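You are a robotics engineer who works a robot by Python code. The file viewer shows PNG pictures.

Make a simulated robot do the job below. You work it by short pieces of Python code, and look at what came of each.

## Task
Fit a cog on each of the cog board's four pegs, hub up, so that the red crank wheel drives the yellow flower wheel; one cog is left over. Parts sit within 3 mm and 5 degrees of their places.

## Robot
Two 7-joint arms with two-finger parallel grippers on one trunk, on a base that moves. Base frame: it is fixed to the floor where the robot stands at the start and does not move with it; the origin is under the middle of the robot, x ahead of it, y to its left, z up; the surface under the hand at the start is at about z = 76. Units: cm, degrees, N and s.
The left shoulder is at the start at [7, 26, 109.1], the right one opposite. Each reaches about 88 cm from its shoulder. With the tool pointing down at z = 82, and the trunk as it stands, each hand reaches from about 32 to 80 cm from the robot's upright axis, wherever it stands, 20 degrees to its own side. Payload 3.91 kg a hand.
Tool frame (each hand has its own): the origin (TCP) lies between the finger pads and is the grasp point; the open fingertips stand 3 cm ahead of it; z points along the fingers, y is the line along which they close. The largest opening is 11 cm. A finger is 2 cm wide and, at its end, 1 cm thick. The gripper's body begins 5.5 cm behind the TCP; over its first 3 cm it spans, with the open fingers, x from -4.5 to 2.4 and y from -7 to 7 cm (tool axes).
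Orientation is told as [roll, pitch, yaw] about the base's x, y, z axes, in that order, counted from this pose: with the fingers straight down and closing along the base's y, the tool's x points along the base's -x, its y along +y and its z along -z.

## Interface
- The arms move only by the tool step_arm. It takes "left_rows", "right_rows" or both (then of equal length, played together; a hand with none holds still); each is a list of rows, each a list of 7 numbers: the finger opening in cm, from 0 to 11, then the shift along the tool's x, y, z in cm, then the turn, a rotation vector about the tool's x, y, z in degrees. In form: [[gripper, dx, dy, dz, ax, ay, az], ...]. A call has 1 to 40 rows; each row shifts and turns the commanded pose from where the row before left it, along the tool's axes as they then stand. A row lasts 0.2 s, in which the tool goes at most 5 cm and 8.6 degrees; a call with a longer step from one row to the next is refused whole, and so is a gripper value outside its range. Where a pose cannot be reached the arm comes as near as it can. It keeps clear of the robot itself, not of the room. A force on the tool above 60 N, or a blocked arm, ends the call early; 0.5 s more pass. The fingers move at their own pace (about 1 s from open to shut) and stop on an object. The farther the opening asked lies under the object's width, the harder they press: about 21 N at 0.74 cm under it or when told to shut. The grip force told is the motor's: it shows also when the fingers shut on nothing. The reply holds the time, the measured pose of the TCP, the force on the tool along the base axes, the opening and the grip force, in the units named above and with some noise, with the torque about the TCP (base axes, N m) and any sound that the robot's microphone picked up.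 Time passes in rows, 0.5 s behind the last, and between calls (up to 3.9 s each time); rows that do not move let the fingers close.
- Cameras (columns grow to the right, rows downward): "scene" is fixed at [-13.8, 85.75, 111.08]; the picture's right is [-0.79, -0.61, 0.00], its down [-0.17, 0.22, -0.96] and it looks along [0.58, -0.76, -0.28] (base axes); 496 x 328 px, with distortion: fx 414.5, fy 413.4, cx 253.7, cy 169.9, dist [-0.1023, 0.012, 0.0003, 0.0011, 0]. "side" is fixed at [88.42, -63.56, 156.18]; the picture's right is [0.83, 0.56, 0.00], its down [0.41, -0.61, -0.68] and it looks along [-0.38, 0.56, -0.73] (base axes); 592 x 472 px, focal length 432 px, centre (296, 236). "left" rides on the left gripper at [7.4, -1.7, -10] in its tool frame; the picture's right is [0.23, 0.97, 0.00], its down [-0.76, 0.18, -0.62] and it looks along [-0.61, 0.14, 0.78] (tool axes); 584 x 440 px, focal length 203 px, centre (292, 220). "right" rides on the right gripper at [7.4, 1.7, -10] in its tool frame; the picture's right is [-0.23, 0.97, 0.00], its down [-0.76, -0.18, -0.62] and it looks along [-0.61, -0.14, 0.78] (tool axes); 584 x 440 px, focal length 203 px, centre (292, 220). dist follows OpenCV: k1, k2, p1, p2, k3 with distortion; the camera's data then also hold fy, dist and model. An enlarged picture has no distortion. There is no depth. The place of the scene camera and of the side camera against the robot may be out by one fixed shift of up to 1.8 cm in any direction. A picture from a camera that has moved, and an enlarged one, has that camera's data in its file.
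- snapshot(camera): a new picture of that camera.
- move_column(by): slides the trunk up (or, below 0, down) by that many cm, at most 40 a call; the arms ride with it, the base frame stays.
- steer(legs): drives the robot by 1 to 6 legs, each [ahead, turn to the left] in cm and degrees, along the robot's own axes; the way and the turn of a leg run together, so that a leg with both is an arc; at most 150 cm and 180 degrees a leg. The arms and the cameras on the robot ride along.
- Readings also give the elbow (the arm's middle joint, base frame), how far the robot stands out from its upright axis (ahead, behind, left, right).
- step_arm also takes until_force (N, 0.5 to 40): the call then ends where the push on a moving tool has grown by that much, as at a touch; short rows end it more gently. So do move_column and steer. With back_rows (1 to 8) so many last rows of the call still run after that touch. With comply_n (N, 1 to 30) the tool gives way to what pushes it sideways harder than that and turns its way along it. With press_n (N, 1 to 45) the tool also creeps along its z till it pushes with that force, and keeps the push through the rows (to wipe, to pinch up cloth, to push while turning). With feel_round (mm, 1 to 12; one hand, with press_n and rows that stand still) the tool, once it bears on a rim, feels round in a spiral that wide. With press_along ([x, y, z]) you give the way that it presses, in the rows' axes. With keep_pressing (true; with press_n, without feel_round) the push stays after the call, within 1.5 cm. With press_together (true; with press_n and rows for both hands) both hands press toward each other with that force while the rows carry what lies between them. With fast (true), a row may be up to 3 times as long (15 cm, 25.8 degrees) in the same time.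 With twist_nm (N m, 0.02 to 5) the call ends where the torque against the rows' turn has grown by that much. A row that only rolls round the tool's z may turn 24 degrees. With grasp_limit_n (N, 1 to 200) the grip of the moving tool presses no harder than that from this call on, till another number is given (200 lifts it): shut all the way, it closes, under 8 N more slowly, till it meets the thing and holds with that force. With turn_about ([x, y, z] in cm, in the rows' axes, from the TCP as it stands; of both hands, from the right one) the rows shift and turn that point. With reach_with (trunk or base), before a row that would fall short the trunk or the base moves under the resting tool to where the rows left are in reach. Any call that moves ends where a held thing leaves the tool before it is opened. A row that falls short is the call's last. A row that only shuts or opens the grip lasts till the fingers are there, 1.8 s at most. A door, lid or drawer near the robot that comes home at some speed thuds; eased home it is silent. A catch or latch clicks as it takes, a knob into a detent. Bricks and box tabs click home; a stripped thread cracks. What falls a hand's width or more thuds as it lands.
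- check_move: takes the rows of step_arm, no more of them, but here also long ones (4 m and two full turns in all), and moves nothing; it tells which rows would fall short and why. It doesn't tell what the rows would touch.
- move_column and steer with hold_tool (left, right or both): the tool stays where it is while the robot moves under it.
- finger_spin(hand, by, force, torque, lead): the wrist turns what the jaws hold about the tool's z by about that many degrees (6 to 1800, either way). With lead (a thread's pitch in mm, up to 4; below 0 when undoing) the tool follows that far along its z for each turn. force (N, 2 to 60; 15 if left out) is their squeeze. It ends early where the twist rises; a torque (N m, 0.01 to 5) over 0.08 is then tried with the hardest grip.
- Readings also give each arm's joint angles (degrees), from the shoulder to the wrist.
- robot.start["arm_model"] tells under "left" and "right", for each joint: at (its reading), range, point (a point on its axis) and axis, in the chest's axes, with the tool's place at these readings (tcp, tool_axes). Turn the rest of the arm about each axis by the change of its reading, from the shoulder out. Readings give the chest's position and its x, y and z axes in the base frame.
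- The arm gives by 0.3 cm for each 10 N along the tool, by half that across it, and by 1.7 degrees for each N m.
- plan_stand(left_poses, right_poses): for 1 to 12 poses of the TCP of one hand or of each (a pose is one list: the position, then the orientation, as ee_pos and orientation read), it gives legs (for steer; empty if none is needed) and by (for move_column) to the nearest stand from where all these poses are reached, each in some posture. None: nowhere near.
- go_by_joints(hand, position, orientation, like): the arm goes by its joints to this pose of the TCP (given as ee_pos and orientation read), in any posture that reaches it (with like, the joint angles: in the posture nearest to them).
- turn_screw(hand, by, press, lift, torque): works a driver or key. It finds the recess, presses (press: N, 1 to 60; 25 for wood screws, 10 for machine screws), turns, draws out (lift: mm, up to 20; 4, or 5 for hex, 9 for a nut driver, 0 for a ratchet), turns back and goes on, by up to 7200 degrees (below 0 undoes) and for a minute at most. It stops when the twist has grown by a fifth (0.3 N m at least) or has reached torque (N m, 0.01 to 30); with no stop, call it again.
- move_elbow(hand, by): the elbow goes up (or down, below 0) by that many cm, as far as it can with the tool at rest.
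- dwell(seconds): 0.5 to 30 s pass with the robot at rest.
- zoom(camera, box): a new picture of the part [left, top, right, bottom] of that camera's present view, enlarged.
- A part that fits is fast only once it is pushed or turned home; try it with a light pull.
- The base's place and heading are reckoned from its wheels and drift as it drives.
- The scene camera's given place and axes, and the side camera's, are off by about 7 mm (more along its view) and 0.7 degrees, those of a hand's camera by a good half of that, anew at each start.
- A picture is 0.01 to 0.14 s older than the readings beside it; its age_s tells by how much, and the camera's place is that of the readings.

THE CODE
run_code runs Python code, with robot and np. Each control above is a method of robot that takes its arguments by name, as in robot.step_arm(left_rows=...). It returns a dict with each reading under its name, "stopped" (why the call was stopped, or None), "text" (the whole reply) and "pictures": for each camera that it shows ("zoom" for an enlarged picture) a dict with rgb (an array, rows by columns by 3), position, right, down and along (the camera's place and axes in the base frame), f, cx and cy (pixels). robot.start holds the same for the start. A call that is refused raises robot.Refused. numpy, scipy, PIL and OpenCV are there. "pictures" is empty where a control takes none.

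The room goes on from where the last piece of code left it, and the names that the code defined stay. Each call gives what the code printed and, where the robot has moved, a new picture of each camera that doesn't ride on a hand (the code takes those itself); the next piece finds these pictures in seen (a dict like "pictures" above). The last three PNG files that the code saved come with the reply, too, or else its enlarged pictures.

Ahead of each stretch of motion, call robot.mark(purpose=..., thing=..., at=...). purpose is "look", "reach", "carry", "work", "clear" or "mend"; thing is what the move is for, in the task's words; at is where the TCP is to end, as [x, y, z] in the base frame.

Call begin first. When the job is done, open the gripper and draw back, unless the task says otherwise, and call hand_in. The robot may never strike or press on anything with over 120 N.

Request:
begin()

```text
The code runs in /workdir/runs/start0.
clock: 0.0
left_ee_pos: [57.0, 27.75, 108.78]
left_orientation: [0.0, 0.0, 0.0]
left_force: [-0.1, 0.7, 0.0]
left_wrist_torque: [-0.03, 0.0, 0.01]
left_opening: 11.0
left_gripper_force: 0.0
left_joint angles: [134.6, 21.3, -126.9, 77.8, -83.6, 43.4, 135.2]
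left_elbow: [33.93, 37.54, 133.4]
right_ee_pos: [46.89, -14.52, 102.24]
right_orientation: [0.1, 0.0, 0.0]
right_force: [0.1, 0.3, -0.3]
right_wrist_torque: [0.0, 0.01, 0.01]
right_opening: 10.99
right_gripper_force: 0.0
right_joint angles: [148.5, 8.4, -142.4, 112.9, -33.2, 40.2, -172.5]
right_elbow: [28.56, -29.65, 140.07]
trunk travel left (down, up): [-60.1, 33.9]
robot x, y, heading: [-0.14, -0.05, 0.0]
stands out: [62.4, 28.4, 45.8, 36.9]
chest position: [-0.11, 0.0, 109.17]
chest axes: [[1.0, 0.0, -0.0002], [0.0, 1.0, -0.0001], [0.0002, 0.0001, 1.0]]
at 0 s; pictures: scene, side
```

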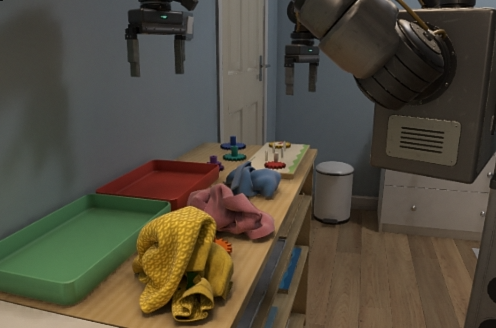

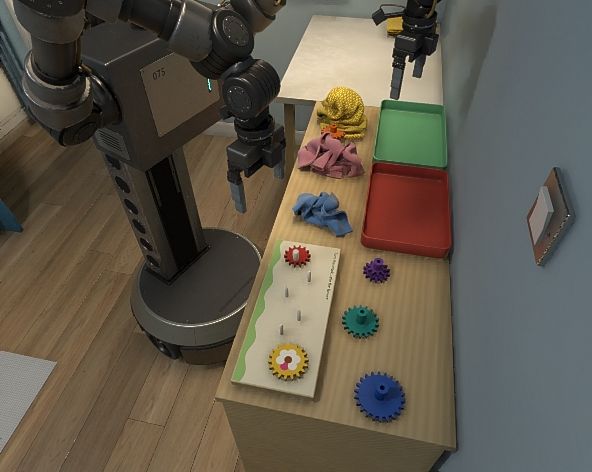

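```python
from PIL import Image
import cv2
def save(p,name):
    Image.fromarray(p['rgb']).save(name)
print(robot.start.keys())
for k,v in robot.start['pictures'].items():
    print(k,{a:b for a,b in v.items() if a!='rgb'})
z1=robot.zoom(camera='side',box=[220,230,420,430]); save(z1['pictures']['zoom'],'z1.png')
print(z1['text']); print({a:b for a,b in z1['pictures']['zoom'].items() if a!='rgb'}, z1['pictures']['zoom']['rgb'].shape)
z2=robot.zoom(camera='side',box=[280,75,460,255]); save(z2['pictures']['zoom'],'z2.png')
z3=robot.zoom(camera='scene',box=[120,120,330,328]); save(z3['pictures']['zoom'],'z3.png')
```

```text
dict_keys(['stopped', 'text', 'clock', 'left_ee_pos', 'left_orientation', 'left_force', 'left_wrist_torque', 'left_opening', 'left_gripper_force', 'left_joint angles', 'left_elbow', 'right_ee_pos', 'right_orientation', 'right_force', 'right_wrist_torque', 'right_opening', 'right_gripper_force', 'right_joint angles', 'right_elbow', 'trunk travel left (down, up)', 'robot x, y, heading', 'stands out', 'chest position', 'chest axes', 'pictures', 'arm_model'])
scene {'position': array([-13.8 ,  85.75, 111.08]), 'right': array([-0.7947, -0.607 ,  0.    ]), 'down': array([-0.1685,  0.2205, -0.9607]), 'along': array([ 0.5832, -0.7635, -0.2775]), 'f': 414.5, 'cx': 253.7, 'cy': 169.9, 'fy': 413.4, 'dist': array([-0.1023,  0.012 ,  0.0003,  0.0011,  0.    ]), 'model': 'radial', 'age_s': 0.045}
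right {'position': array([ 39.63, -12.79, 112.2 ]), 'right': array([ 0.228 ,  0.9737, -0.001 ]), 'down': array([ 0.7605, -0.1775,  0.6246]), 'along': array([ 0.608 , -0.1431, -0.7809]), 'f': 203.0, 'cx': 292.0, 'cy': 220.0, 'age_s': 0.039}
left {'position': array([ 49.57,  26.02, 118.9 ]), 'right': array([-2.270e-01,  9.738e-01,  4.000e-04]), 'down': array([0.7613, 0.1772, 0.6238]), 'along': array([ 0.6074,  0.1419, -0.7816]), 'f': 203.0, 'cx': 292.0, 'cy': 220.0, 'age_s': 0.021}
side {'position': array([ 88.42, -63.56, 156.18]), 'right': array([0.8255, 0.5644, 0.    ]), 'down': array([ 0.4139, -0.6054, -0.6799]), 'along': array([-0.3837,  0.5612, -0.7333]), 'f': 431.7, 'cx': 296.0, 'cy': 236.0, 'age_s': 0.036}
2.36 times; it has an f, cx and cy of its own
{'position': array([ 88.42, -63.56, 156.18]), 'right': array([0.8255, 0.5644, 0.    ]), 'down': array([ 0.4139, -0.6054, -0.6799]), 'along': array([-0.3837,  0.5612, -0.7333]), 'f': 1018.8, 'cx': 239.4, 'cy': 14.2, 'age_s': 0.036} (472, 592, 3)
at 0 s; pictures: z1.png, z2.png, z3.png
```

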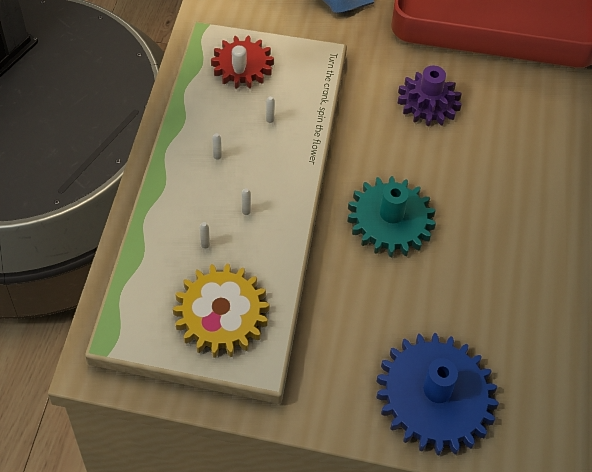

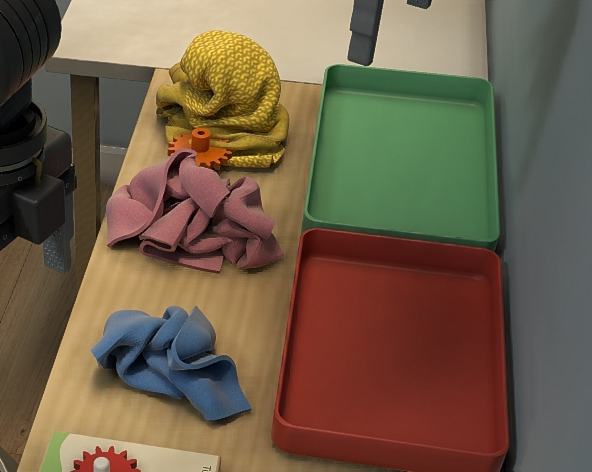

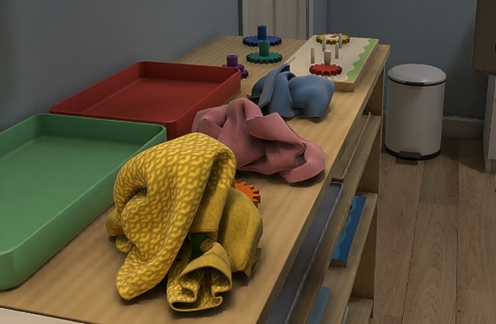

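```python
def Z(cam,box,name=None):
    p=robot.zoom(camera=cam,box=box)['pictures']['zoom']
    if name: save(p,name)
    return p
def S(cam,name=None):
    p=robot.snapshot(camera=cam)['pictures'][cam]
    if name: save(p,name)
    return p
def tile(ps,name,cols=2):
    ims=[p['rgb'] if isinstance(p,dict) else p for p in ps]
    h=max(i.shape[0] for i in ims); w=max(i.shape[1] for i in ims)
    rows=(len(ims)+cols-1)//cols
    out=np.zeros((rows*h,cols*w,3),np.uint8)
    for k,i in enumerate(ims):
        out[(k//cols)*h:(k//cols)*h+i.shape[0],(k%cols)*w:(k%cols)*w+i.shape[1]]=i
    Image.fromarray(out).save(name)
a=Z('side',[337,230,417,310]); b=Z('scene',[150,240,230,320]); c=Z('side',[300,80,380,160]); d=Z('scene',[200,120,300,190])
tile([a,b,c,d],'t1.png')
L0=S('left');R0=S('right')
tile([L0,R0],'t2.png')
```

```text
at 0 s; pictures: t1.png, t2.png
```

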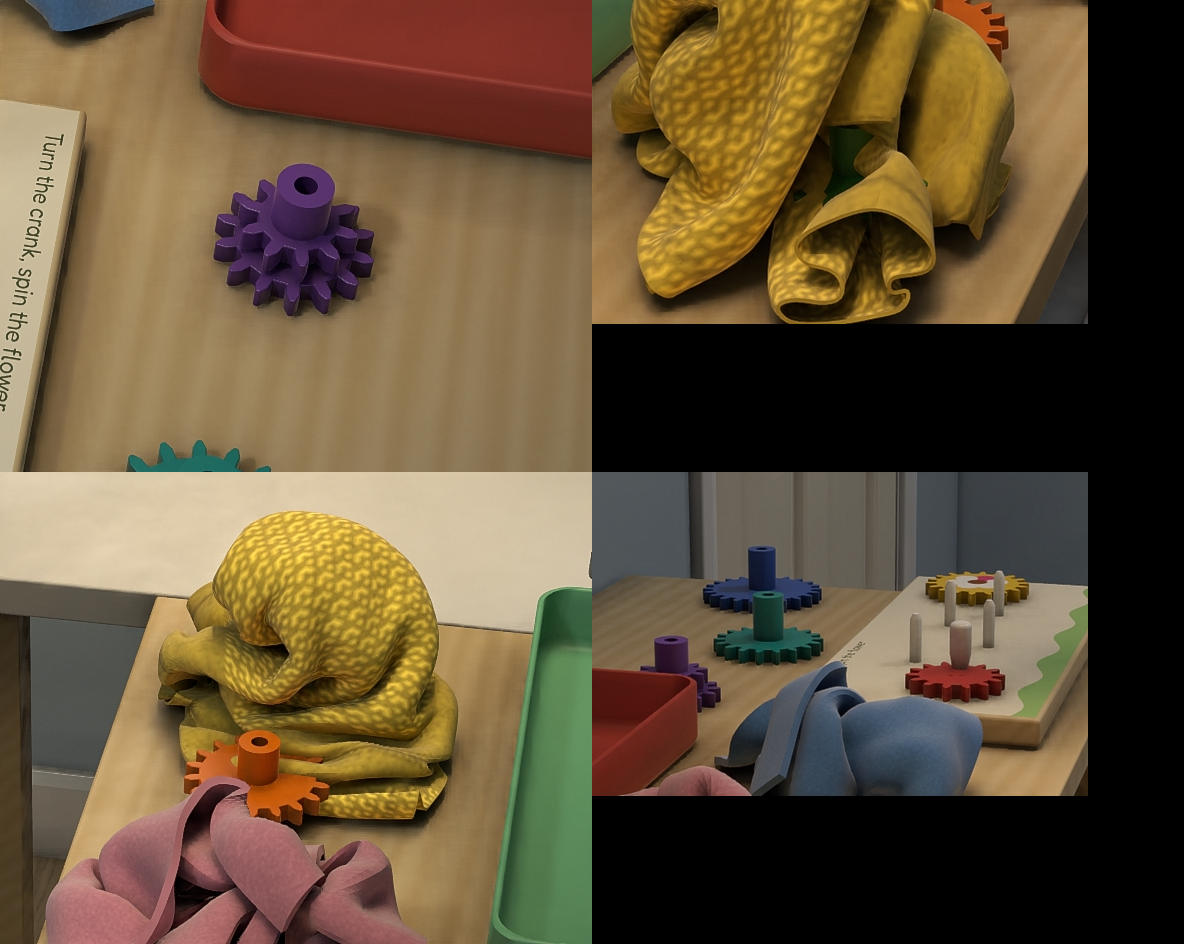

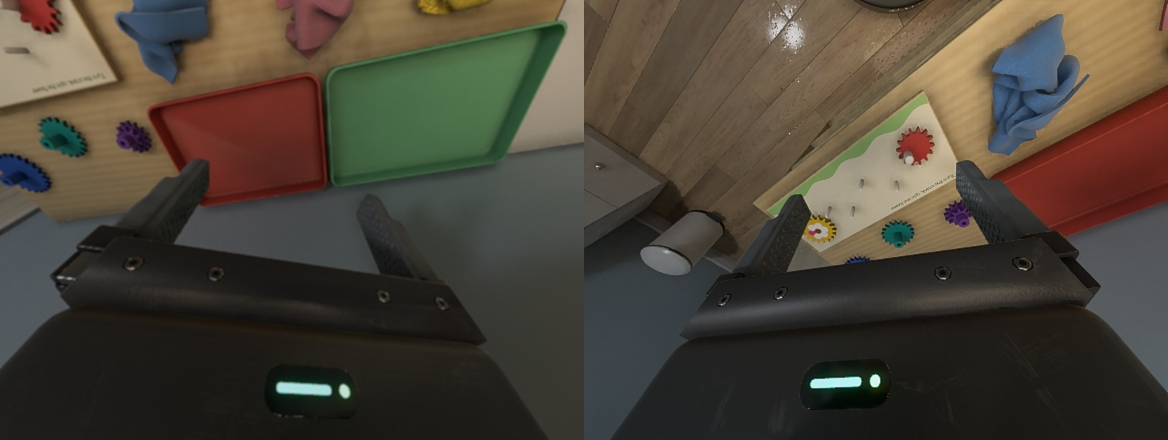

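```python
def ray(p,u,v):
    x=(u-p['cx'])/p['f']; y=(v-p['cy'])/p.get('fy',p['f'])
    if 'dist' in p and p['dist'] is not None:
        xy=cv2.undistortPoints(np.array([[[x,y]]],float),np.eye(3),np.array(p['dist'],float))[0,0]; x,y=xy
    d=np.array(p['along'])+x*np.array(p['right'])+y*np.array(p['down'])
    return np.array(p['position'],float),d/np.linalg.norm(d)
def onz(p,u,v,z):
    o,d=ray(p,u,v); return o+d*(z-o[2])/d[2]
def proj(p,X):
    X=np.asarray(X,float)-np.array(p['position'])
    z=X@np.array(p['along']); x=X@np.array(p['right'])/z; y=X@np.array(p['down'])/z
    if 'dist' in p and p['dist'] is not None:
        k1,k2,p1,p2,k3=p['dist']; r2=x*x+y*y; s=1+k1*r2+k2*r2*r2
        x,y=x*s+2*p1*x*y+p2*(r2+2*x*x), y*s+p1*(r2+2*y*y)+2*p2*x*y
    return np.stack([p['cx']+p['f']*x,p['cy']+p.get('fy',p['f'])*y],-1)
def tri(obs):
    A=np.zeros((3,3));b=np.zeros(3);rs=[]
    for p,u,v in obs:
        o,d=ray(p,u,v);M=np.eye(3)-np.outer(d,d);A+=M;b+=M@o;rs.append((o,M))
    X=np.linalg.solve(A,b)
    return X,[round(float(np.linalg.norm(M@(X-o))),3) for o,M in rs]
np.set_printoptions(precision=3,suppress=True)
sA=Z('side',[255,235,335,315]); sB=Z('side',[250,305,330,385]); sC=Z('side',[322,282,402,362]); sD=Z('side',[340,357,420,437])
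tile([sA,sB,sC,sD],'t1.png')
rA=Z('right',[265,115,365,215]); rB=Z('right',[205,165,305,265]); rC=Z('right',[290,180,400,270]); cA=Z('scene',[245,130,310,180])
tile([rA,rB,rC,cA],'t2.png')
sP=a; sO=c; cG=b; cD=d
```

```text
at 0 s; pictures: t1.png, t2.png
```

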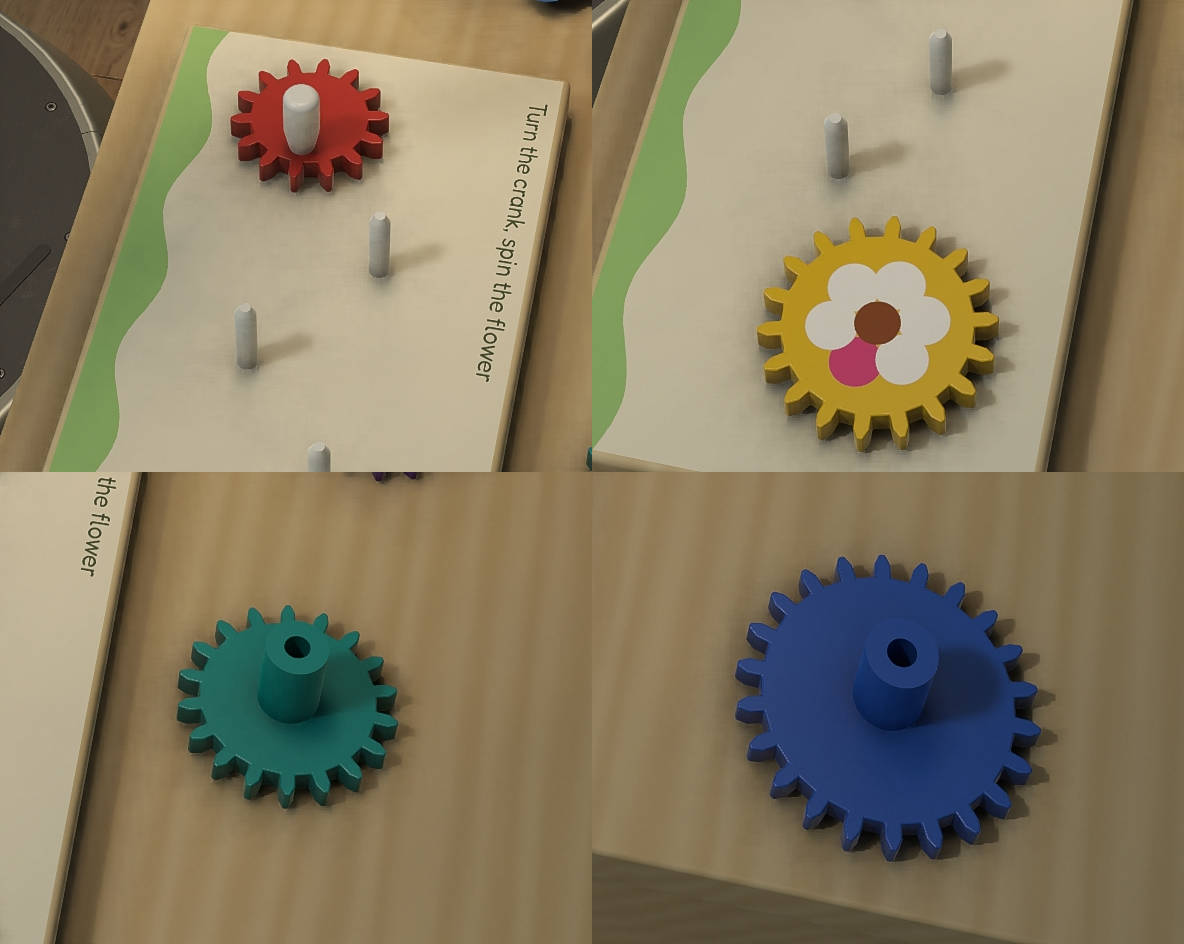

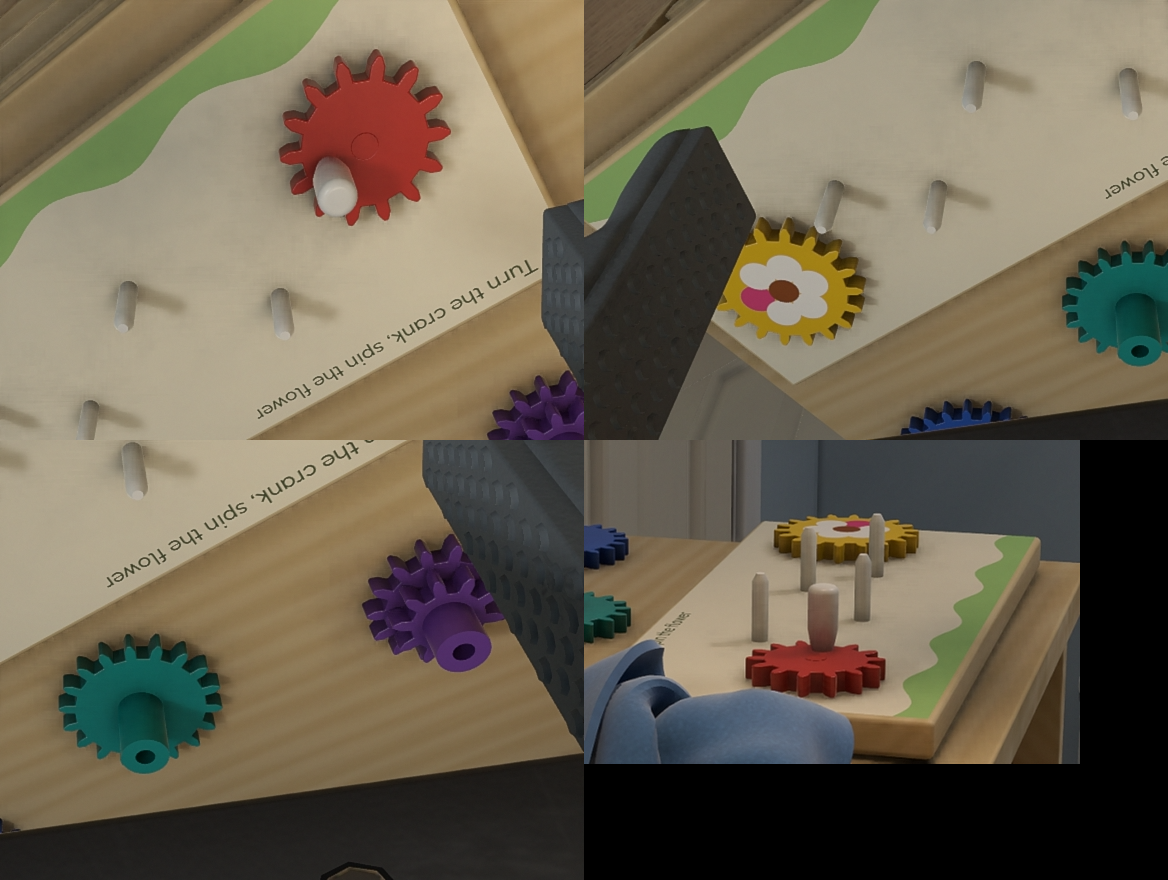

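```python
pts={
'p1top':[(sA,380,215),(rA,284,335),(cA,761-584,574-440)],
'p2top':[(sA,246,307),(rA,124,327),(cA,863-584,555-440)],
'p3top':[(sB,941-592,33),(rB,932-584,228),(cA,809-584,528-440)],
'p4top':[(sB,836-592,117),(rB,822-584,229),(cA,877-584,515-440)],
'p1b':[(sA,379,271),(rA,279,295),(cA,760-584,640-440)],
'p2b':[(sA,247,362),(rA,128,288),(cA,862-584,620-440)],
'p3b':[(sB,941-592,87),(rB,938-584,186),(cA,808-584,590-440)],
'p4b':[(sB,838-592,171),(rB,835-584,186),(cA,877-584,576-440)],
'red':[(sA,310,118),(rA,365,146),(cA,816-584,658-440)],
'yel':[(sB,877-592,323),(rB,783-584,291),(cA,847-584,528-440)],
'teal':[(sC,297,647-472),(rC,145,757-440),(cD,768-592,595-472)],
'purple':[(sP,306,185),(rC,463,652-440),(cD,671-592,639-472)],
'blue':[(sD,902-592,652-472),(cD,761-592,549-472)],
}
P={}
for k,o in pts.items():
    X,e=tri(o); X2,e2=tri(o[:2]); P[k]=X2; print(k,X,e,X2,e2)
ch=['red','p1top','p2top','p3top','p4top','yel']
for i in range(6):
    print(ch[i],[round(float(np.linalg.norm((P[ch[i]]-P[ch[j]])[:2])),2) for j in range(6)])
```

```text
p1top [ 57.682 -13.629  81.847] [0.179, 0.333, 0.376] [ 57.87  -13.488  81.703] [0.165, 0.165]
p2top [ 55.98  -19.715  81.776] [0.216, 0.401, 0.389] [ 56.159 -19.578  81.515] [0.219, 0.219]
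p3top [ 61.429 -23.057  81.743] [0.234, 0.391, 0.377] [ 61.608 -22.926  81.437] [0.206, 0.206]
p4top [ 60.411 -27.755  81.712] [0.222, 0.425, 0.386] [ 60.576 -27.647  81.406] [0.232, 0.232]
p1b [ 57.737 -13.643  78.569] [0.233, 0.376, 0.397] [ 57.932 -13.461  78.296] [0.195, 0.195]
p2b [ 56.017 -19.783  78.494] [0.235, 0.426, 0.401] [ 56.194 -19.632  78.176] [0.233, 0.233]
p3b [ 61.502 -23.135  78.484] [0.248, 0.412, 0.39] [ 61.684 -22.993  78.129] [0.215, 0.215]
p4b [ 60.447 -27.852  78.424] [0.255, 0.475, 0.439] [ 60.631 -27.723  78.034] [0.248, 0.248]
red [51.815 -9.577 79.609] [0.207, 0.432, 0.453] [52.019 -9.391 79.421] [0.229, 0.229]
yel [ 65.166 -32.168  79.549] [0.242, 0.454, 0.401] [ 65.328 -32.064  79.158] [0.234, 0.234]
teal [ 71.911 -15.518  80.776] [0.199, 0.303, 0.316] [ 72.105 -15.368  80.585] [0.156, 0.156]
purple [68.631 -1.843 80.922] [0.195, 0.249, 0.336] [68.822 -1.661 80.819] [0.107, 0.107]
blue [ 82.667 -27.842  80.836] [0.098, 0.098] [ 82.667 -27.842  80.836] [0.098, 0.098]
red [0.0, 7.14, 11.0, 16.59, 20.16, 26.29]
p1top [7.14, 0.0, 6.33, 10.15, 14.42, 20.02]
p2top [11.0, 6.33, 0.0, 6.4, 9.2, 15.49]
p3top [16.59, 10.15, 6.4, 0.0, 4.83, 9.87]
p4top [20.16, 14.42, 9.2, 4.83, 0.0, 6.49]
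yel [26.29, 20.02, 15.49, 9.87, 6.49, 0.0]
at 0 s; pictures: none, as the robot has not moved
```

```python
sO2=Z('side',[313,112,353,152]); cO=Z('scene',[190,215,270,285]); cG2=Z('scene',[180,262,230,302]); lY=Z('left',[400,0,510,60])
tile([sO2,cO,cG2,lY],'t1.png')
cY=Z('scene',[125,200,245,328]); 
Image.fromarray(cv2.resize(np.clip(255*(cY['rgb']/255.)**0.6,0,255).astype(np.uint8),None,fx=2.4,fy=2.4,interpolation=cv2.INTER_CUBIC)).save('t2.png')
Image.fromarray(cv2.resize(np.clip(255*(cG2['rgb']/255.)**0.5,0,255).astype(np.uint8),None,fx=2.4,fy=2.4,interpolation=cv2.INTER_CUBIC)).save('t3.png')
print('orange hub top',onz(sO,260,741-472,80.8))
for z in (77,78,78.5):
    print(z,onz(sO,184,777-472,z),onz(sO,329,789-472,z))
sd=robot.start['pictures']['side']
for n,uv in dict(t1=(216,397),t2=(456,450),t3=(317,101),t4=(446,110)).items(): print(n,onz(sd,*uv,76.3))
```

```text
orange hub top [32.218 39.603 80.8  ]
77 [27.768 39.439 77.   ] [34.88  42.914 77.   ]
78 [28.534 38.138 78.   ] [35.557 41.569 78.   ]
78.5 [28.917 37.488 78.5  ] [35.895 40.897 78.5  ]
t1 [ 57.474 -44.876  76.3  ]
t2 [ 97.93  -28.463  76.3  ]
t3 [15.859 55.792 76.3  ]
t4 [55.911 75.932 76.3  ]
at 0 s; pictures: t1.png, t2.png, t3.png
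```

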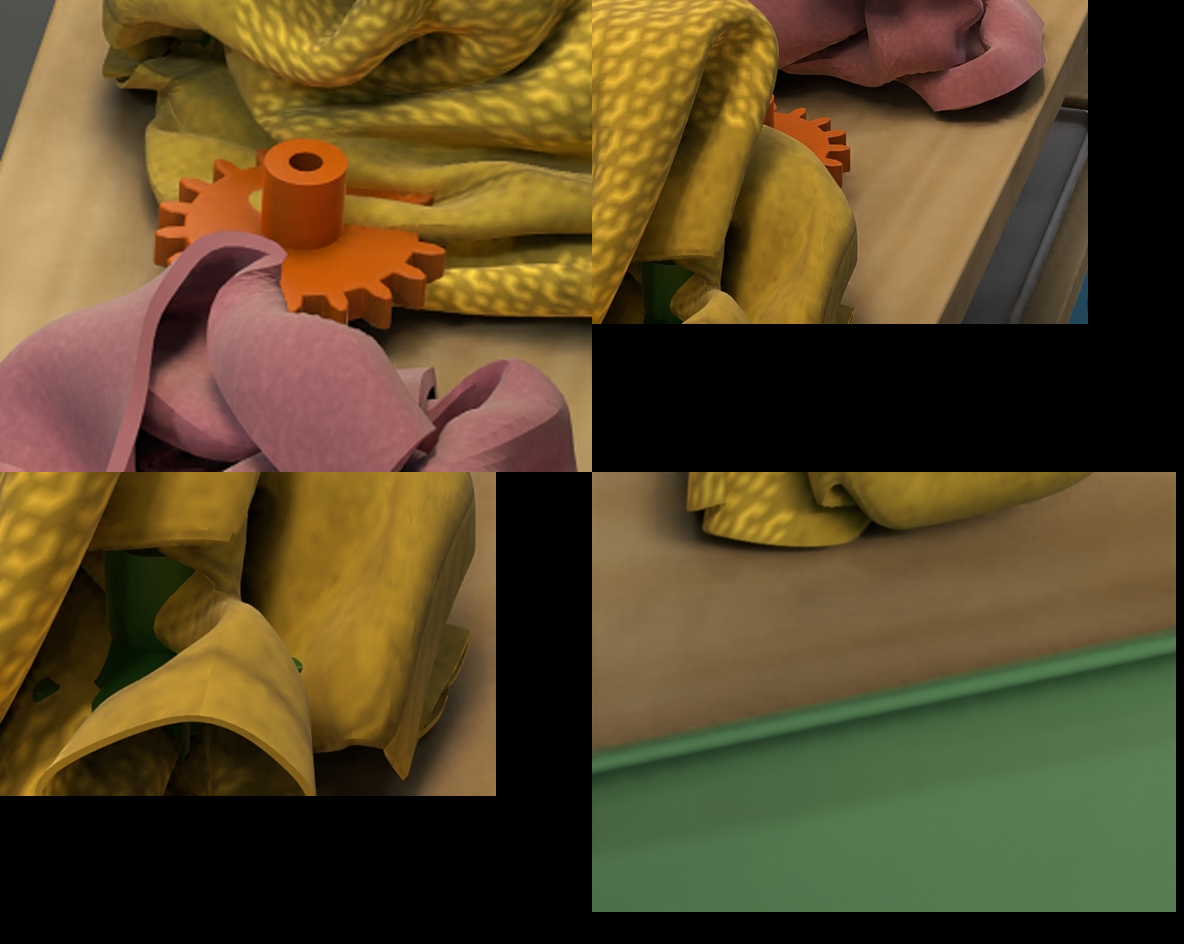

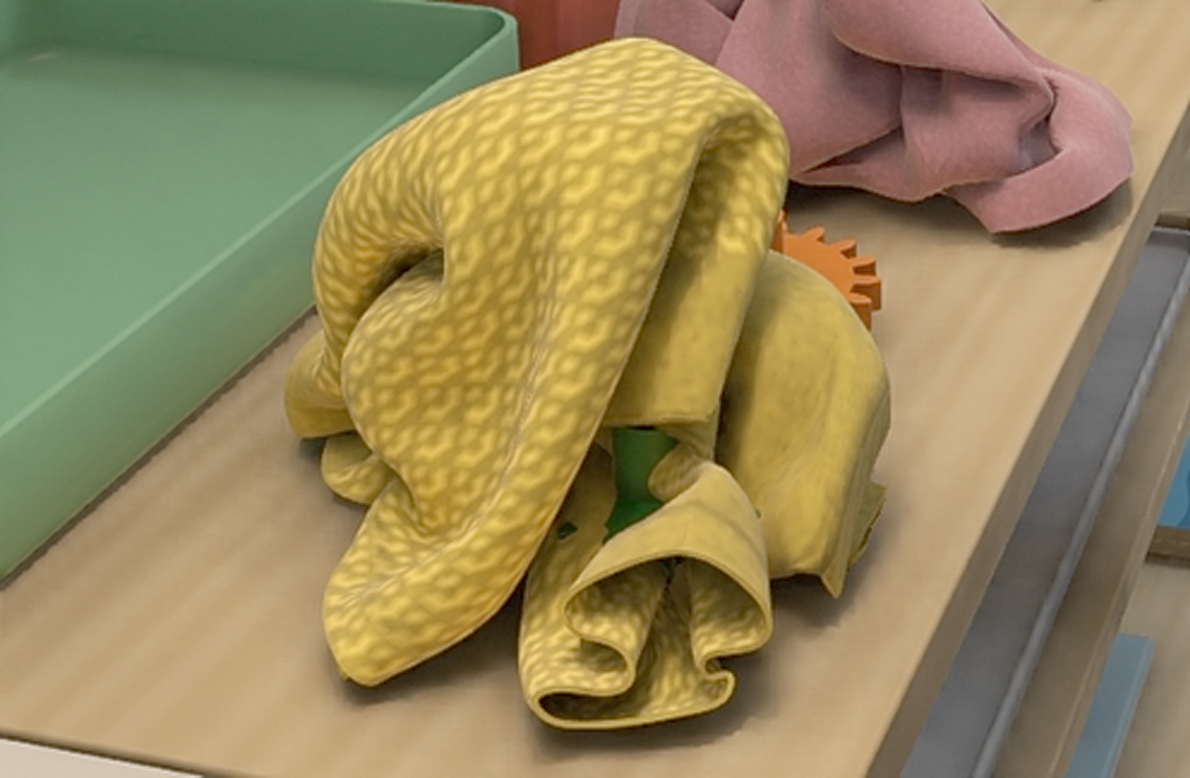

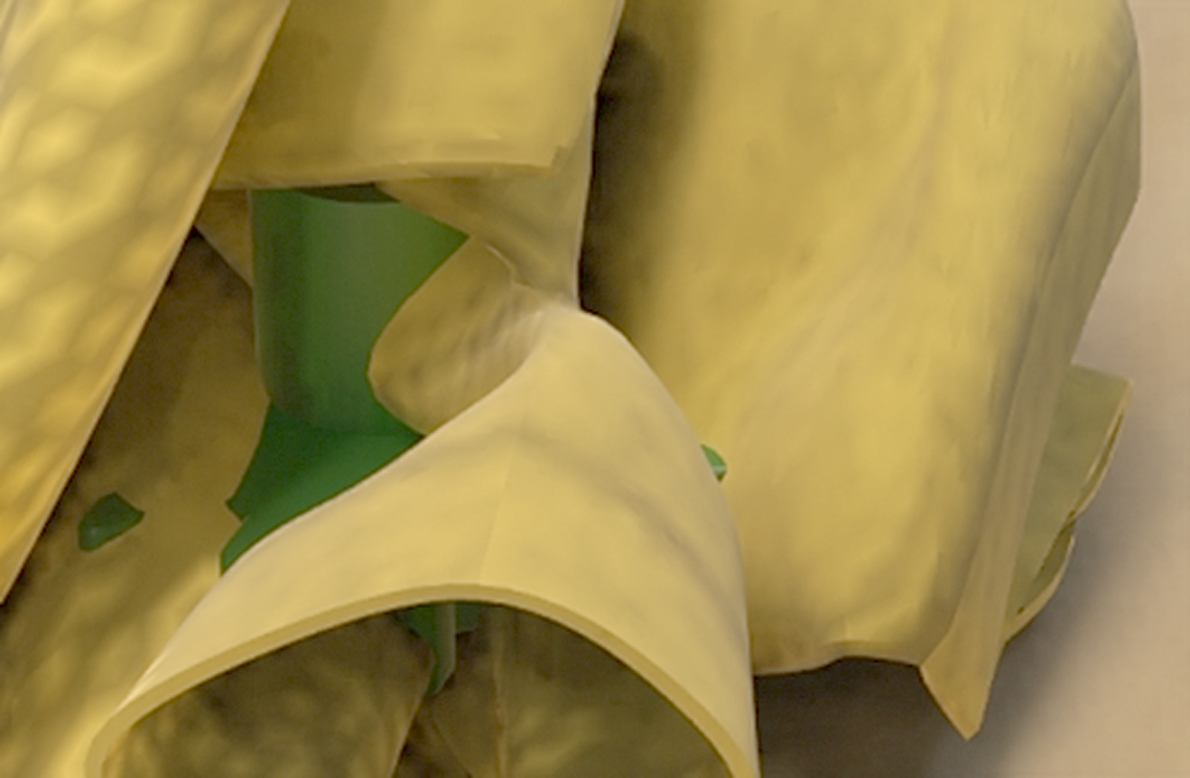

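```python
import json
am=robot.start['arm_model']
print(json.dumps(am,default=lambda o:o.tolist()))
from scipy.spatial.transform import Rotation as Rot, Slerp
R0m=np.diag([-1.,1,-1])
def Rori(o): return Rot.from_euler('xyz',o,degrees=True).as_matrix()@R0m
def oriR(R): return Rot.from_matrix(R@R0m.T).as_euler('xyz',degrees=True)
for nm,kw in dict(
 blue=dict(right_poses=[[82.7,-27.8,81.2,0,0,0]]),
 blue20=dict(right_poses=[[82.7,-27.8,81.2,0,-20,0]]),
 purple=dict(right_poses=[[68.8,-1.7,82,0,0,0]]),
 l_p3=dict(left_poses=[[61.6,-22.9,84,0,0,-40]]),
 l_p2=dict(left_poses=[[56.2,-19.6,84,0,0,-40]]),
 green=dict(left_poses=[[24,47,82,0,0,0]]),
 ).items():
    r=robot.plan_stand(**kw); print(nm,r['text'] if r else r)
```

```text
{"left": {"at": [134.62, 21.26, -126.92, 77.78, -83.65, 43.41, 135.19], "range": [[-66.0, 170.0], [-23.0, 147.0], [-147.0, 147.0], [2.0, 144.0], [-84.0, 84.0], [-115.0, 115.0], [-172.0, 172.0]], "point": [[6.98, 18.77, 0.01], [6.98, 26.01, 0.01], [14.51, 30.12, 7.44], [34.02, 37.42, 24.09], [53.13, 23.88, 24.36], [56.91, 27.64, 18.73], [56.91, 27.64, 13.23]], "axis": [[0.0, -1.0, -0.0001], [-0.7026, 0.0, 0.7116], [-0.6632, -0.3625, -0.6548], [0.4067, 0.5598, -0.7219], [-0.5152, -0.512, -0.6873], [-0.7048, 0.7095, -0.0001], [-0.0002, -0.0001, 1.0]], "slides": [false, false, false, false, false, false, false], "tcp": [56.91, 27.64, -0.27], "tool_axes": [[-1.0, 0.0, -0.0002], [0.0, 1.0, 0.0001], [0.0002, 0.0001, -1.0]]}, "right": {"at": [148.53, 8.45, -142.36, 112.94, -33.19, 40.19, -172.46], "range": [[-66.0, 170.0], [-23.0, 147.0], [-147.0, 147.0], [2.0, 144.0], [-84.0, 84.0], [-115.0, 115.0], [-172.0, 172.0]], "point": [[6.98, -18.78, 0.01], [6.98, -26.02, 0.01], [12.84, -27.69, 9.59], [28.75, -29.71, 30.89], [41.87, -15.16, 18.07], [46.83, -14.5, 12.15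], [46.84, -14.5, 6.65]], "axis": [[0.0, -1.0, -0.0001], [0.853, 0.0, -0.5219], [0.5162, -0.147, 0.8438], [-0.4602, 0.7833, 0.418], [0.7569, 0.1001, 0.6458], [-0.1311, 0.9914, 0.0], [0.0006, 0.0001, -1.0]], "slides": [false, false, false, false, false, false, false], "tcp": [46.84, -14.5, -6.85], "tool_axes": [[-1.0, 0.0001, -0.0006], [0.0001, 1.0, 0.0001], [0.0006, 0.0001, -1.0]]}}
blue legs: [[0.0, -45.0], [10.61, 0.0], [0.0, 75.0]]
by: -10.0
blue20 legs: [[0.0, -45.0], [10.61, 0.0], [0.0, 60.0]]
by: -10.0
purple legs: [[0.0, 30.0]]
by: 0.0
l_p3 legs: [[0.0, -71.6], [23.72, 0.0], [0.0, 71.6]]
by: 0.0
l_p2 legs: [[0.0, -30.0]]
by: 0.0
green legs: []
by: 0.0
at 0 s; pictures: scene, side
```

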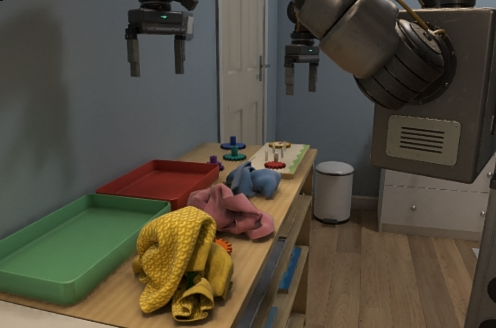

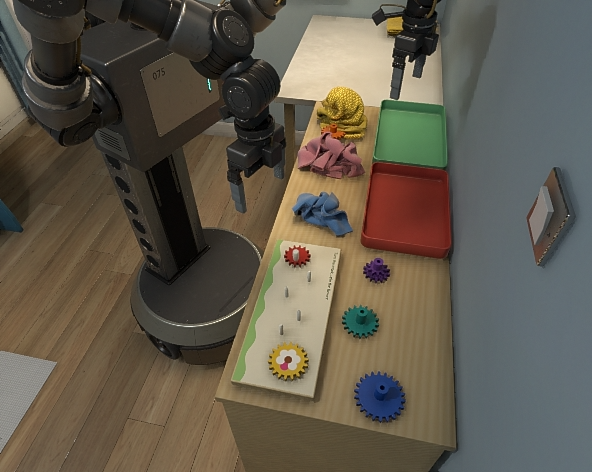

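```python
from scipy.optimize import least_squares
def fk(hand,q):
    m=am[hand]; T=np.eye(4); pts=[]
    for i in range(7):
        a=np.array(m['axis'][i]); a=a/np.linalg.norm(a); p=np.array(m['point'][i])
        pts.append(T[:3,:3]@p+T[:3,3])
        R=Rot.from_rotvec(a*np.radians(q[i]-m['at'][i])).as_matrix()
        Ti=np.eye(4);Ti[:3,:3]=R;Ti[:3,3]=p-R@p; T=T@Ti
    return T[:3,:3]@np.array(m['tcp'])+T[:3,3], T[:3,:3]@np.array(m['tool_axes']).T, pts
def ik(hand,pos,ori,q0=None,base=(0,0,0),cz=109.17,margin=0):
    m=am[hand]; q0=np.array(m['at'] if q0 is None else q0,float)
    Rb=Rot.from_euler('z',base[2],degrees=True).as_matrix()
    p=Rb.T@(np.array(pos)-[base[0],base[1],cz]); R=Rb.T@Rori(ori)
    lo,hi=np.array(m['range']).T; lo=lo+margin; hi=hi-margin
    def f(q):
        pp,RR,_=fk(hand,q)
        return np.r_[pp-p,20*Rot.from_matrix(RR@R.T).as_rotvec(),0.001*(q-q0)]
    s=least_squares(f,np.clip(q0,lo+1e-3,hi-1e-3),bounds=(lo,hi),max_nfev=100)
    return s.x,np.linalg.norm(s.fun[:6])
for h in ('left','right'):
    for e in (2,10,20,30,40,60):
        q=list(am[h]['at']);q[3]=e; p,R,pts=fk(h,q); print(h,e,round(np.linalg.norm(pts[5]-pts[1]),2),end='; ')
    print()
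ST=dict(robot.start)
def pose(h): return np.array(ST[h+'_ee_pos'],float),Rori(ST[h+'_orientation'])
def row_to(p0,R0,p1,R1,g):
    return [float(g)]+list(map(float,R0.T@(p1-p0)))+list(map(float,Rot.from_matrix(R0.T@R1).as_rotvec(degrees=True)))
def chk(h,way):
    p,R=pose(h); rows=[]
    for w in way:
        p1=np.array(w[:3],float);R1=Rori(w[3:6]); rows.append(row_to(p,R,p1,R1,5)); p,R=p1,R1
    return robot.check_move(**{h+'_rows':rows})['text']
print(chk('right',[[68.8,-1.7,92,0,0,20],[68.8,-1.7,82,0,0,20]]))
print(chk('right',[[82.7,-27.8,92,0,0,0],[82.7,-27.8,81,0,0,0]]))
print(chk('right',[[82.7,-27.8,92,0,-25,0],[82.7,-27.8,81,0,-25,0]]))
print(chk('left',[[56.2,-19.6,92,0,0,-40],[56.2,-19.6,84,0,0,-40]]))
```

```text
left 2 62.48; left 10 62.7; left 20 62.56; left 30 61.99; left 40 60.97; left 60 57.65; 
right 2 67.76; right 10 67.95; right 20 67.73; right 30 67.0; right 40 65.78; right 60 61.87; 
right hand would fall short: row 1, 2 (row 1: joint 3, 7 at its end (1 is at the shoulder); short by 25.1 cm and 19.0 degrees; another posture of the arm reaches the last pose; with reach_with the robot looks for a place from which the rows are in reach)
right hand would fall short: row 1, 2 (row 1: joint 3, 7 at its end (1 is at the shoulder); short by 38.4 cm and 0.0 degrees; no clear posture reaches the last pose from here; it does with the base 20.0 cm ahead and 0.0 to the left; with reach_with the robot looks for a place from which the rows are in reach)
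right hand would fall short: row 1, 2 (row 1: joint 3, 7 at its end (1 is at the shoulder); short by 38.2 cm and 24.0 degrees; another posture of the arm reaches the last pose; with reach_with the robot looks for a place from which the rows are in reach)
left hand would fall short: row 1, 2 (row 1: the arm would meet the robot's body; short by 13.7 cm and 11.0 degrees; no clear posture reaches the last pose from here; it does with the tool turned by [-30.0, -3.0, 0.0] degrees about the base axes; with reach_with the robot looks for a place from which the rows are in reach)
at 0 s; pictures: scene, side
```

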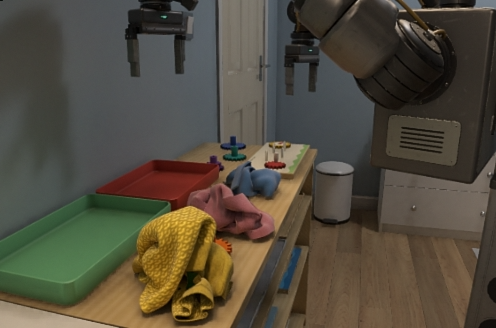

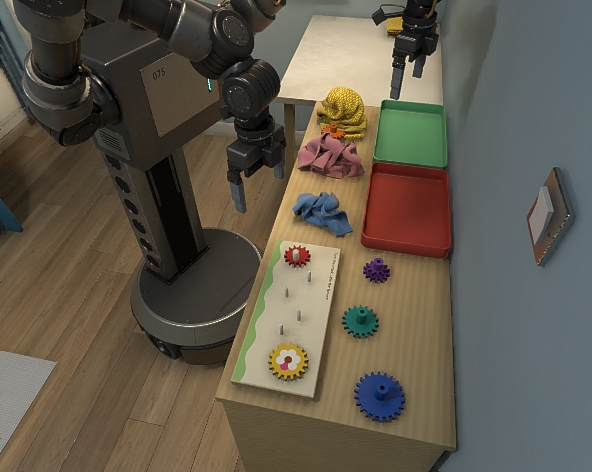

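```python
g=onz(cG2,(250+115)/2.4,180/2.4,80.7); print('green hub',g)
import time
for ly,ry in [(-90,-90),(-135,-135),(180,180),(-45,-45),(0,0)]:
    t=time.time()
    r=robot.plan_stand(left_poses=[[g[0],g[1],82,0,0,ly+45],[g[0],g[1],100,0,0,ly+45],[32.2,39.6,82,0,0,ly+45],[56.2,-19.6,84,0,0,ly-30],[61.6,-22.9,84,0,0,ly-30],[61.6,-22.9,92,0,0,ly-30]],
      right_poses=[[82.7,-27.8,81.5,0,0,ry],[82.7,-27.8,90,0,0,ry],[68.8,-1.7,82,0,0,ry],[57.9,-13.5,84,0,0,ry],[60.6,-27.7,84,0,0,ry]])
    print(ly,ry,r['text'] if r else r,round(time.time()-t,1))
```

```text
green hub [25.122 49.234 80.7  ]
-90 -90 legs: None
by: None 0.5
-135 -135 legs: None
by: None 0.5
180 180 legs: None
by: None 0.5
-45 -45 legs: None
by: None 0.5
0 0 legs: None
by: None 0.5
at 0 s; pictures: scene, side
```

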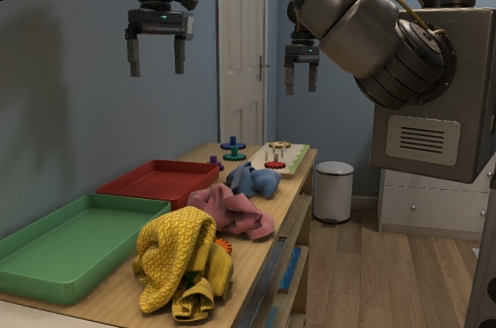

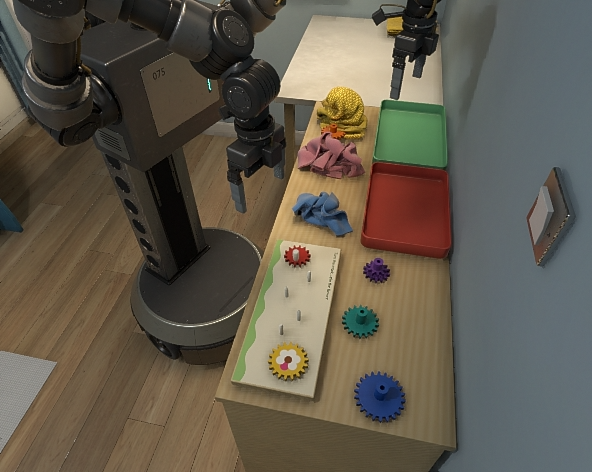

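```python
rng=np.random.default_rng(0)
def ikall(hand,pos,ori,base=(0,0,0),cz=109.17,n=12):
    lo,hi=np.array(am[hand]['range']).T; out=[]
    for k in range(n):
        q0=np.array(am[hand]['at']) if k==0 else lo+(hi-lo)*rng.random(7)
        q,e=ik(hand,pos,ori,q0,base,cz)
        out.append((e,q))
    return out
t=time.time()
for h,s in (('right',-1),('left',1)):
  for d in (55,62,66,70):
    o=ikall(h,[7+d,26*s,82],[0,0,-90],n=6)
    print(h,d,[ (round(e,1),q.round(0).astype(int).tolist()) for e,q in o if e<max(0.1,min(x[0] for x in o)+0.05)][:4])
print(time.time()-t)
for yaw in (-30,-60,-90,-135,-179):
    print(yaw,chk('right',[[55,-14.5,100,0,0,yaw],[68.8,-1.7,92,0,0,yaw],[68.8,-1.7,82,0,0,yaw]]))
```

```text
right 55 [(np.float64(0.0), [112, 16, -145, 80, -45, 29, -115]), (np.float64(0.0), [113, -15, 147, 80, 42, 29, -66])]
right 62 [(np.float64(0.0), [104, 8, -147, 52, -49, 43, -127]), (np.float64(0.0), [97, 8, -127, 39, -71, 32, -147]), (np.float64(0.0), [98, 9, -131, 41, -68, 35, -143]), (np.float64(0.0), [93, 6, -114, 24, -82, 23, -161])]
right 66 [(np.float64(1.0), [95, 1, -147, 25, -59, 51, -142]), (np.float64(1.0), [95, 1, -147, 25, -59, 51, -142]), (np.float64(1.0), [95, -1, 147, 25, 59, 51, -38])]
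right 70 [(np.float64(1.0), [79, 0, 0, 10, 0, -87, 90])]
left 55 [(np.float64(0.0), [111, 17, -143, 79, -47, 28, 64]), (np.float64(0.0), [93, 25, -99, 69, -84, 6, 44])]
left 62 [(np.float64(0.0), [104, 8, -147, 52, -49, 43, 53]), (np.float64(0.0), [104, -8, 147, 52, 49, 43, 127]), (np.float64(0.0), [94, 7, -119, 31, -79, 27, 25])]
left 66 [(np.float64(0.0), [65, 0, 4, 41, -14, -106, -79])]
left 70 [(np.float64(1.0), [79, 0, 0, 10, 0, -87, -90])]
2.1472249031066895
-30 right hand would fall short: row 2, 3 (row 2: joint 3, 7 at its end (1 is at the shoulder); short by 3.0 cm and 0.0 degrees; another posture of the arm reaches the last pose; with reach_with the robot looks for a place from which the rows are in reach)
-60 right hand would fall short: row 2, 3 (row 2: joint 3 at its end (1 is at the shoulder); short by 2.9 cm and 0.0 degrees; another posture of the arm reaches the last pose; with reach_with the robot looks for a place from which the rows are in reach)
-90 right hand would fall short: row 2, 3 (row 2: joint 3 at its end (1 is at the shoulder); short by 2.7 cm and 0.0 degrees; another posture of the arm reaches the last pose; with reach_with the robot looks for a place from which the rows are in reach)
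-135 right hand would fall short: row 2, 3 (row 2: joint 3 at its end (1 is at the shoulder); short by 3.0 cm and 0.0 degrees; another posture of the arm reaches the last pose; with reach_with the robot looks for a place from which the rows are in reach)
-179 right hand would fall short: row 2, 3 (row 2: joint 3 at its end (1 is at the shoulder); short by 2.9 cm and 0.0 degrees; another posture of the arm reaches the last pose; with reach_with the robot looks for a place from which the rows are in reach)
at 0 s; pictures: scene, side
```

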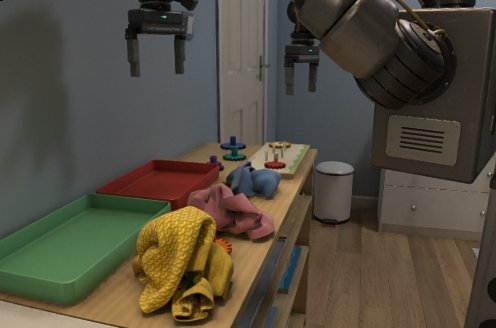

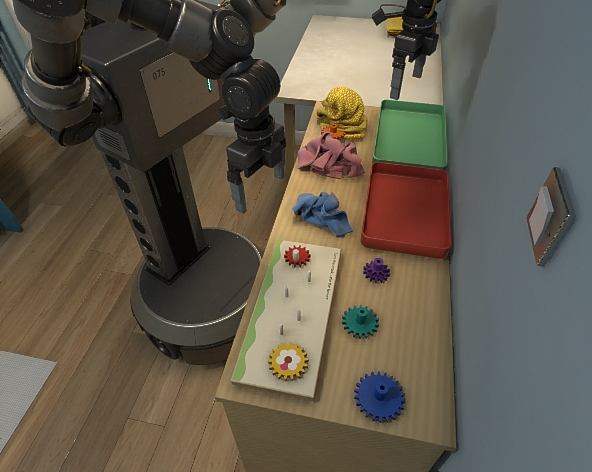

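```python
import re
def short(txt):
    m=re.search(r'short by ([\d.]+) cm',txt)
    if 'fall short' not in txt: return '  ok '
    return ('B' if 'body' in txt else ('A' if 'other' in txt.replace('another','') else ' '))+('%4.1f'%float(m.group(1)) if m else ' ?? ')
t=time.time()
for dz in (0,10):
  print('dz',dz)
  for ang in (-60,-50,-40,-30,-20,45,70,90,110):
    s=''
    for d in (35,42,50,56,61):
        x=7+d*np.cos(np.radians(ang));y=26+d*np.sin(np.radians(ang))
        xm=7+52*np.cos(np.radians(ang/2));ym=26+52*np.sin(np.radians(ang/2))
        p,R=pose('left'); rows=[]
        for w in [[xm,ym,98+dz,0,0,-45+ang/2],[x,y,92+dz,0,0,-90+ang],[x,y,83+dz,0,0,-90+ang]]:
            p1=np.array(w[:3]);R1=Rori(w[3:]);rows.append(row_to(p,R,p1,R1,5));p,R=p1,R1
        p,R=pose('right'); rr=[row_to(p,R,np.array([30,-60,100]),Rori([0,0,-90]),5),[5,0,0,0,0,0,0],[5,0,0,0,0,0,0]]
        s+=short(robot.check_move(left_rows=rows,right_rows=rr)['text'])+' |'
    print(ang,s)
print(time.time()-t)
```

```text
dz 0
-60  15.6 |B 1.8 |B 8.9 |B13.8 |B17.9 |
-50  15.6 | 15.6 |B 1.6 |B 6.8 |B10.8 |
-40  15.6 | 15.6 | 15.6 | 15.6 |B 4.1 |
-30  15.6 | 15.6 | 15.6 | 15.6 | 15.6 |
-20  15.6 | 15.6 | 15.6 | 15.6 | 15.6 |
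45   6.2 |  4.5 |  0.8 | 15.6 | 15.6 |
70  26.1 | 25.6 | 26.6 | 28.3 | 30.4 |
90   8.4 |  8.4 |  8.4 |  8.4 |  8.4 |
110  19.3 | 19.3 | 19.3 | 19.3 | 19.3 |
dz 10
-60  15.6 |B 6.7 |B 9.0 |B16.1 |B20.8 |
-50  15.6 | 15.6 |B 2.4 |B 8.8 |B14.3 |
-40  15.6 | 15.6 | 15.6 |B 2.6 |B 7.9 |
-30  15.6 | 15.6 | 15.6 | 15.6 |B 1.7 |
-20  15.6 | 15.6 | 15.6 | 15.6 | 15.6 |
45  12.3 | 12.4 | 13.6 | 17.6 | 20.9 |
70   7.9 |  7.9 |  7.9 |  7.9 |  7.9 |
90  15.7 | 15.7 | 15.7 | 15.7 | 15.7 |
110  23.4 | 23.4 | 23.4 | 23.4 | 23.4 |
80.63375186920166
at 0 s; pictures: scene, side
```

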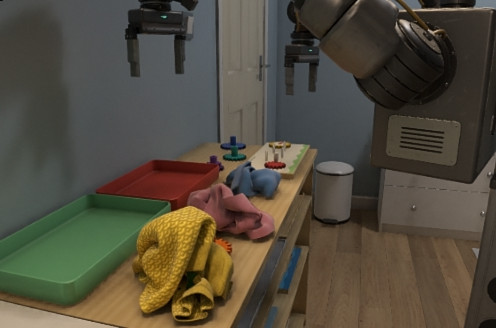

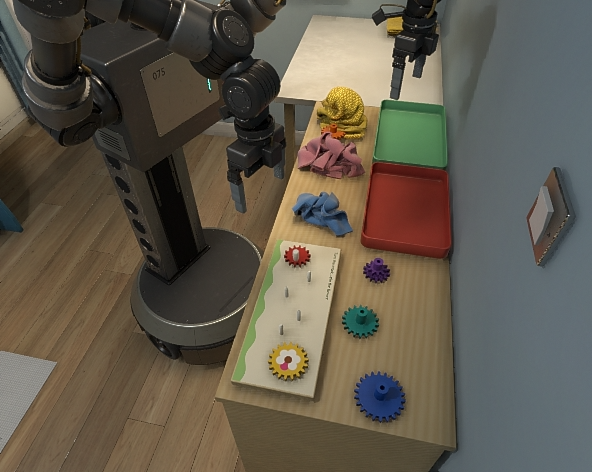

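```python
def brief(txt):
    m=re.search(r'fall short: (row [\d, ]+) \((row \d+: [^;]*); short by ([\d.]+) cm and ([\d.]+)',txt)
    return (m.group(2).replace(' (1 is at the shoulder)','')+' '+m.group(3)+'/'+m.group(4)) if m else txt[:200]
for ang,d in ((30,45),(45,35),(45,50),(60,30),(60,45),(75,35),(75,50),(90,40)):
    x=7+d*np.cos(np.radians(ang));y=26+d*np.sin(np.radians(ang))
    for yaw in (-60,-120):
        print(ang,d,yaw,brief(chk('left',[[x,y,97,0,0,yaw],[x,y,82,0,0,yaw]])))
    q,e=ik('left',[x,y,82],[0,0,-90]); print('   ',q.round(0),round(e,2))
```

```text
30 45 -60 every row is in reach
30 45 -120 every row is in reach
    [ 125.   57. -147.  105.  -60.   11.   42.] 0.0
45 35 -60 row 1: joint 3, 5 at its end 6.6/11.0
45 35 -120 row 1: joint 3, 5 at its end 6.7/22.0
    [ 136.   85. -140.  128.  -84.   -0.   41.] 0.0
45 50 -60 row 1: joint 3, 5 at its end 7.3/12.0
45 50 -120 row 1: joint 3, 5 at its end 7.5/23.0
    [ 128.   71. -147.   90.  -70.   12.   16.] 0.0
60 30 -60 row 1: joint 1, 3, 5 at its end 13.8/18.0
60 30 -120 row 1: joint 1, 3, 5 at its end 14.0/38.0
    [ 132.   85. -147.  139.  -84.   -8.   52.] 6.16
60 45 -60 row 1: joint 3, 5 at its end 20.4/26.0
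60 45 -120 row 1: joint 3, 5 at its end 20.8/52.0
    [ 138.   88. -147.   92.  -84.    3.    4.] 4.2
75 35 -60 row 1: joint 3, 5 at its end 24.6/27.0
75 35 -120 row 1: joint 3, 5 at its end 24.9/55.0
    [ 82. 117. -88. 128. -84.  -0.  11.] 0.0
75 50 -60 row 1: joint 3, 5 at its end 34.4/34.0
75 50 -120 row 1: joint 3, 5 at its end 34.6/68.0
    [ 79. 107. -85.  87. -84.   4. -19.] 0.0
90 40 -60 row 1: joint 1, 3, 5 at its end 35.6/33.0
90 40 -120 row 1: joint 1, 3, 5 at its end 35.7/66.0
    [ 85. 129. -91. 115. -84.   1. -14.] 0.0
at 0 s; pictures: scene, side
```

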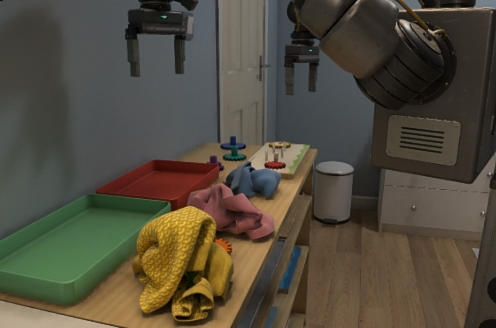

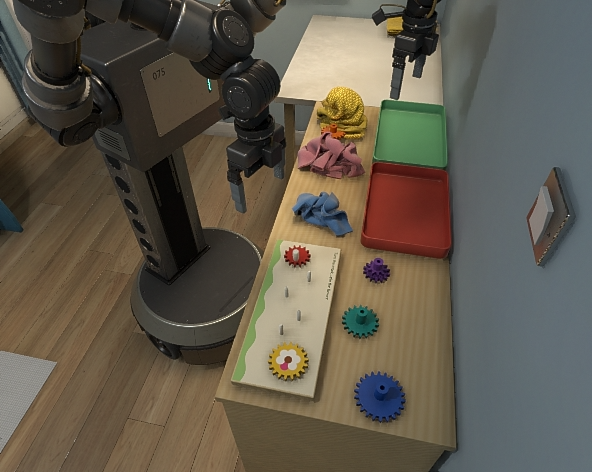

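```python
def rect(p,c,z,half=5.5,res=600):
    xs=np.linspace(-half,half,res)
    X=np.stack([c[0]+xs[None,:]+0*xs[:,None],c[1]-xs[:,None]+0*xs[None,:],np.full((res,res),z)],-1)
    uv=proj(p,X.reshape(-1,3)).reshape(res,res,2).astype(np.float32)
    return cv2.remap(p['rgb'],uv[...,0],uv[...,1],cv2.INTER_CUBIC)
def circ(im,rs,half=5.5):
    im=im.copy(); n=im.shape[0]
    for r in rs: cv2.circle(im,(int(n/2*16-8),int(n/2*16-8)),int(r/half*(n-1)/2*16),(255,255,255),1,cv2.LINE_AA,4)
    return im
rR=Z('right',[305,120,355,172])
tile([circ(rect(rR,onz(rA,365,146,79.3),79.3,4),[2.3,2.8,3.2],4),circ(rect(sB,onz(sB,877-592,323,79.3),79.3,5),[3.1,3.6,4.0],5),
 circ(rect(sD,onz(sD,887-592,702-472,77.4),77.4,5.5),[3.9,4.4,4.8]),circ(rect(sO2,onz(sO2,306,161,80.8),78.5,5),[1.1,3.1,3.6,4.0],5)],'t1.png')
```

```text
at 0 s; pictures: t1.png
```

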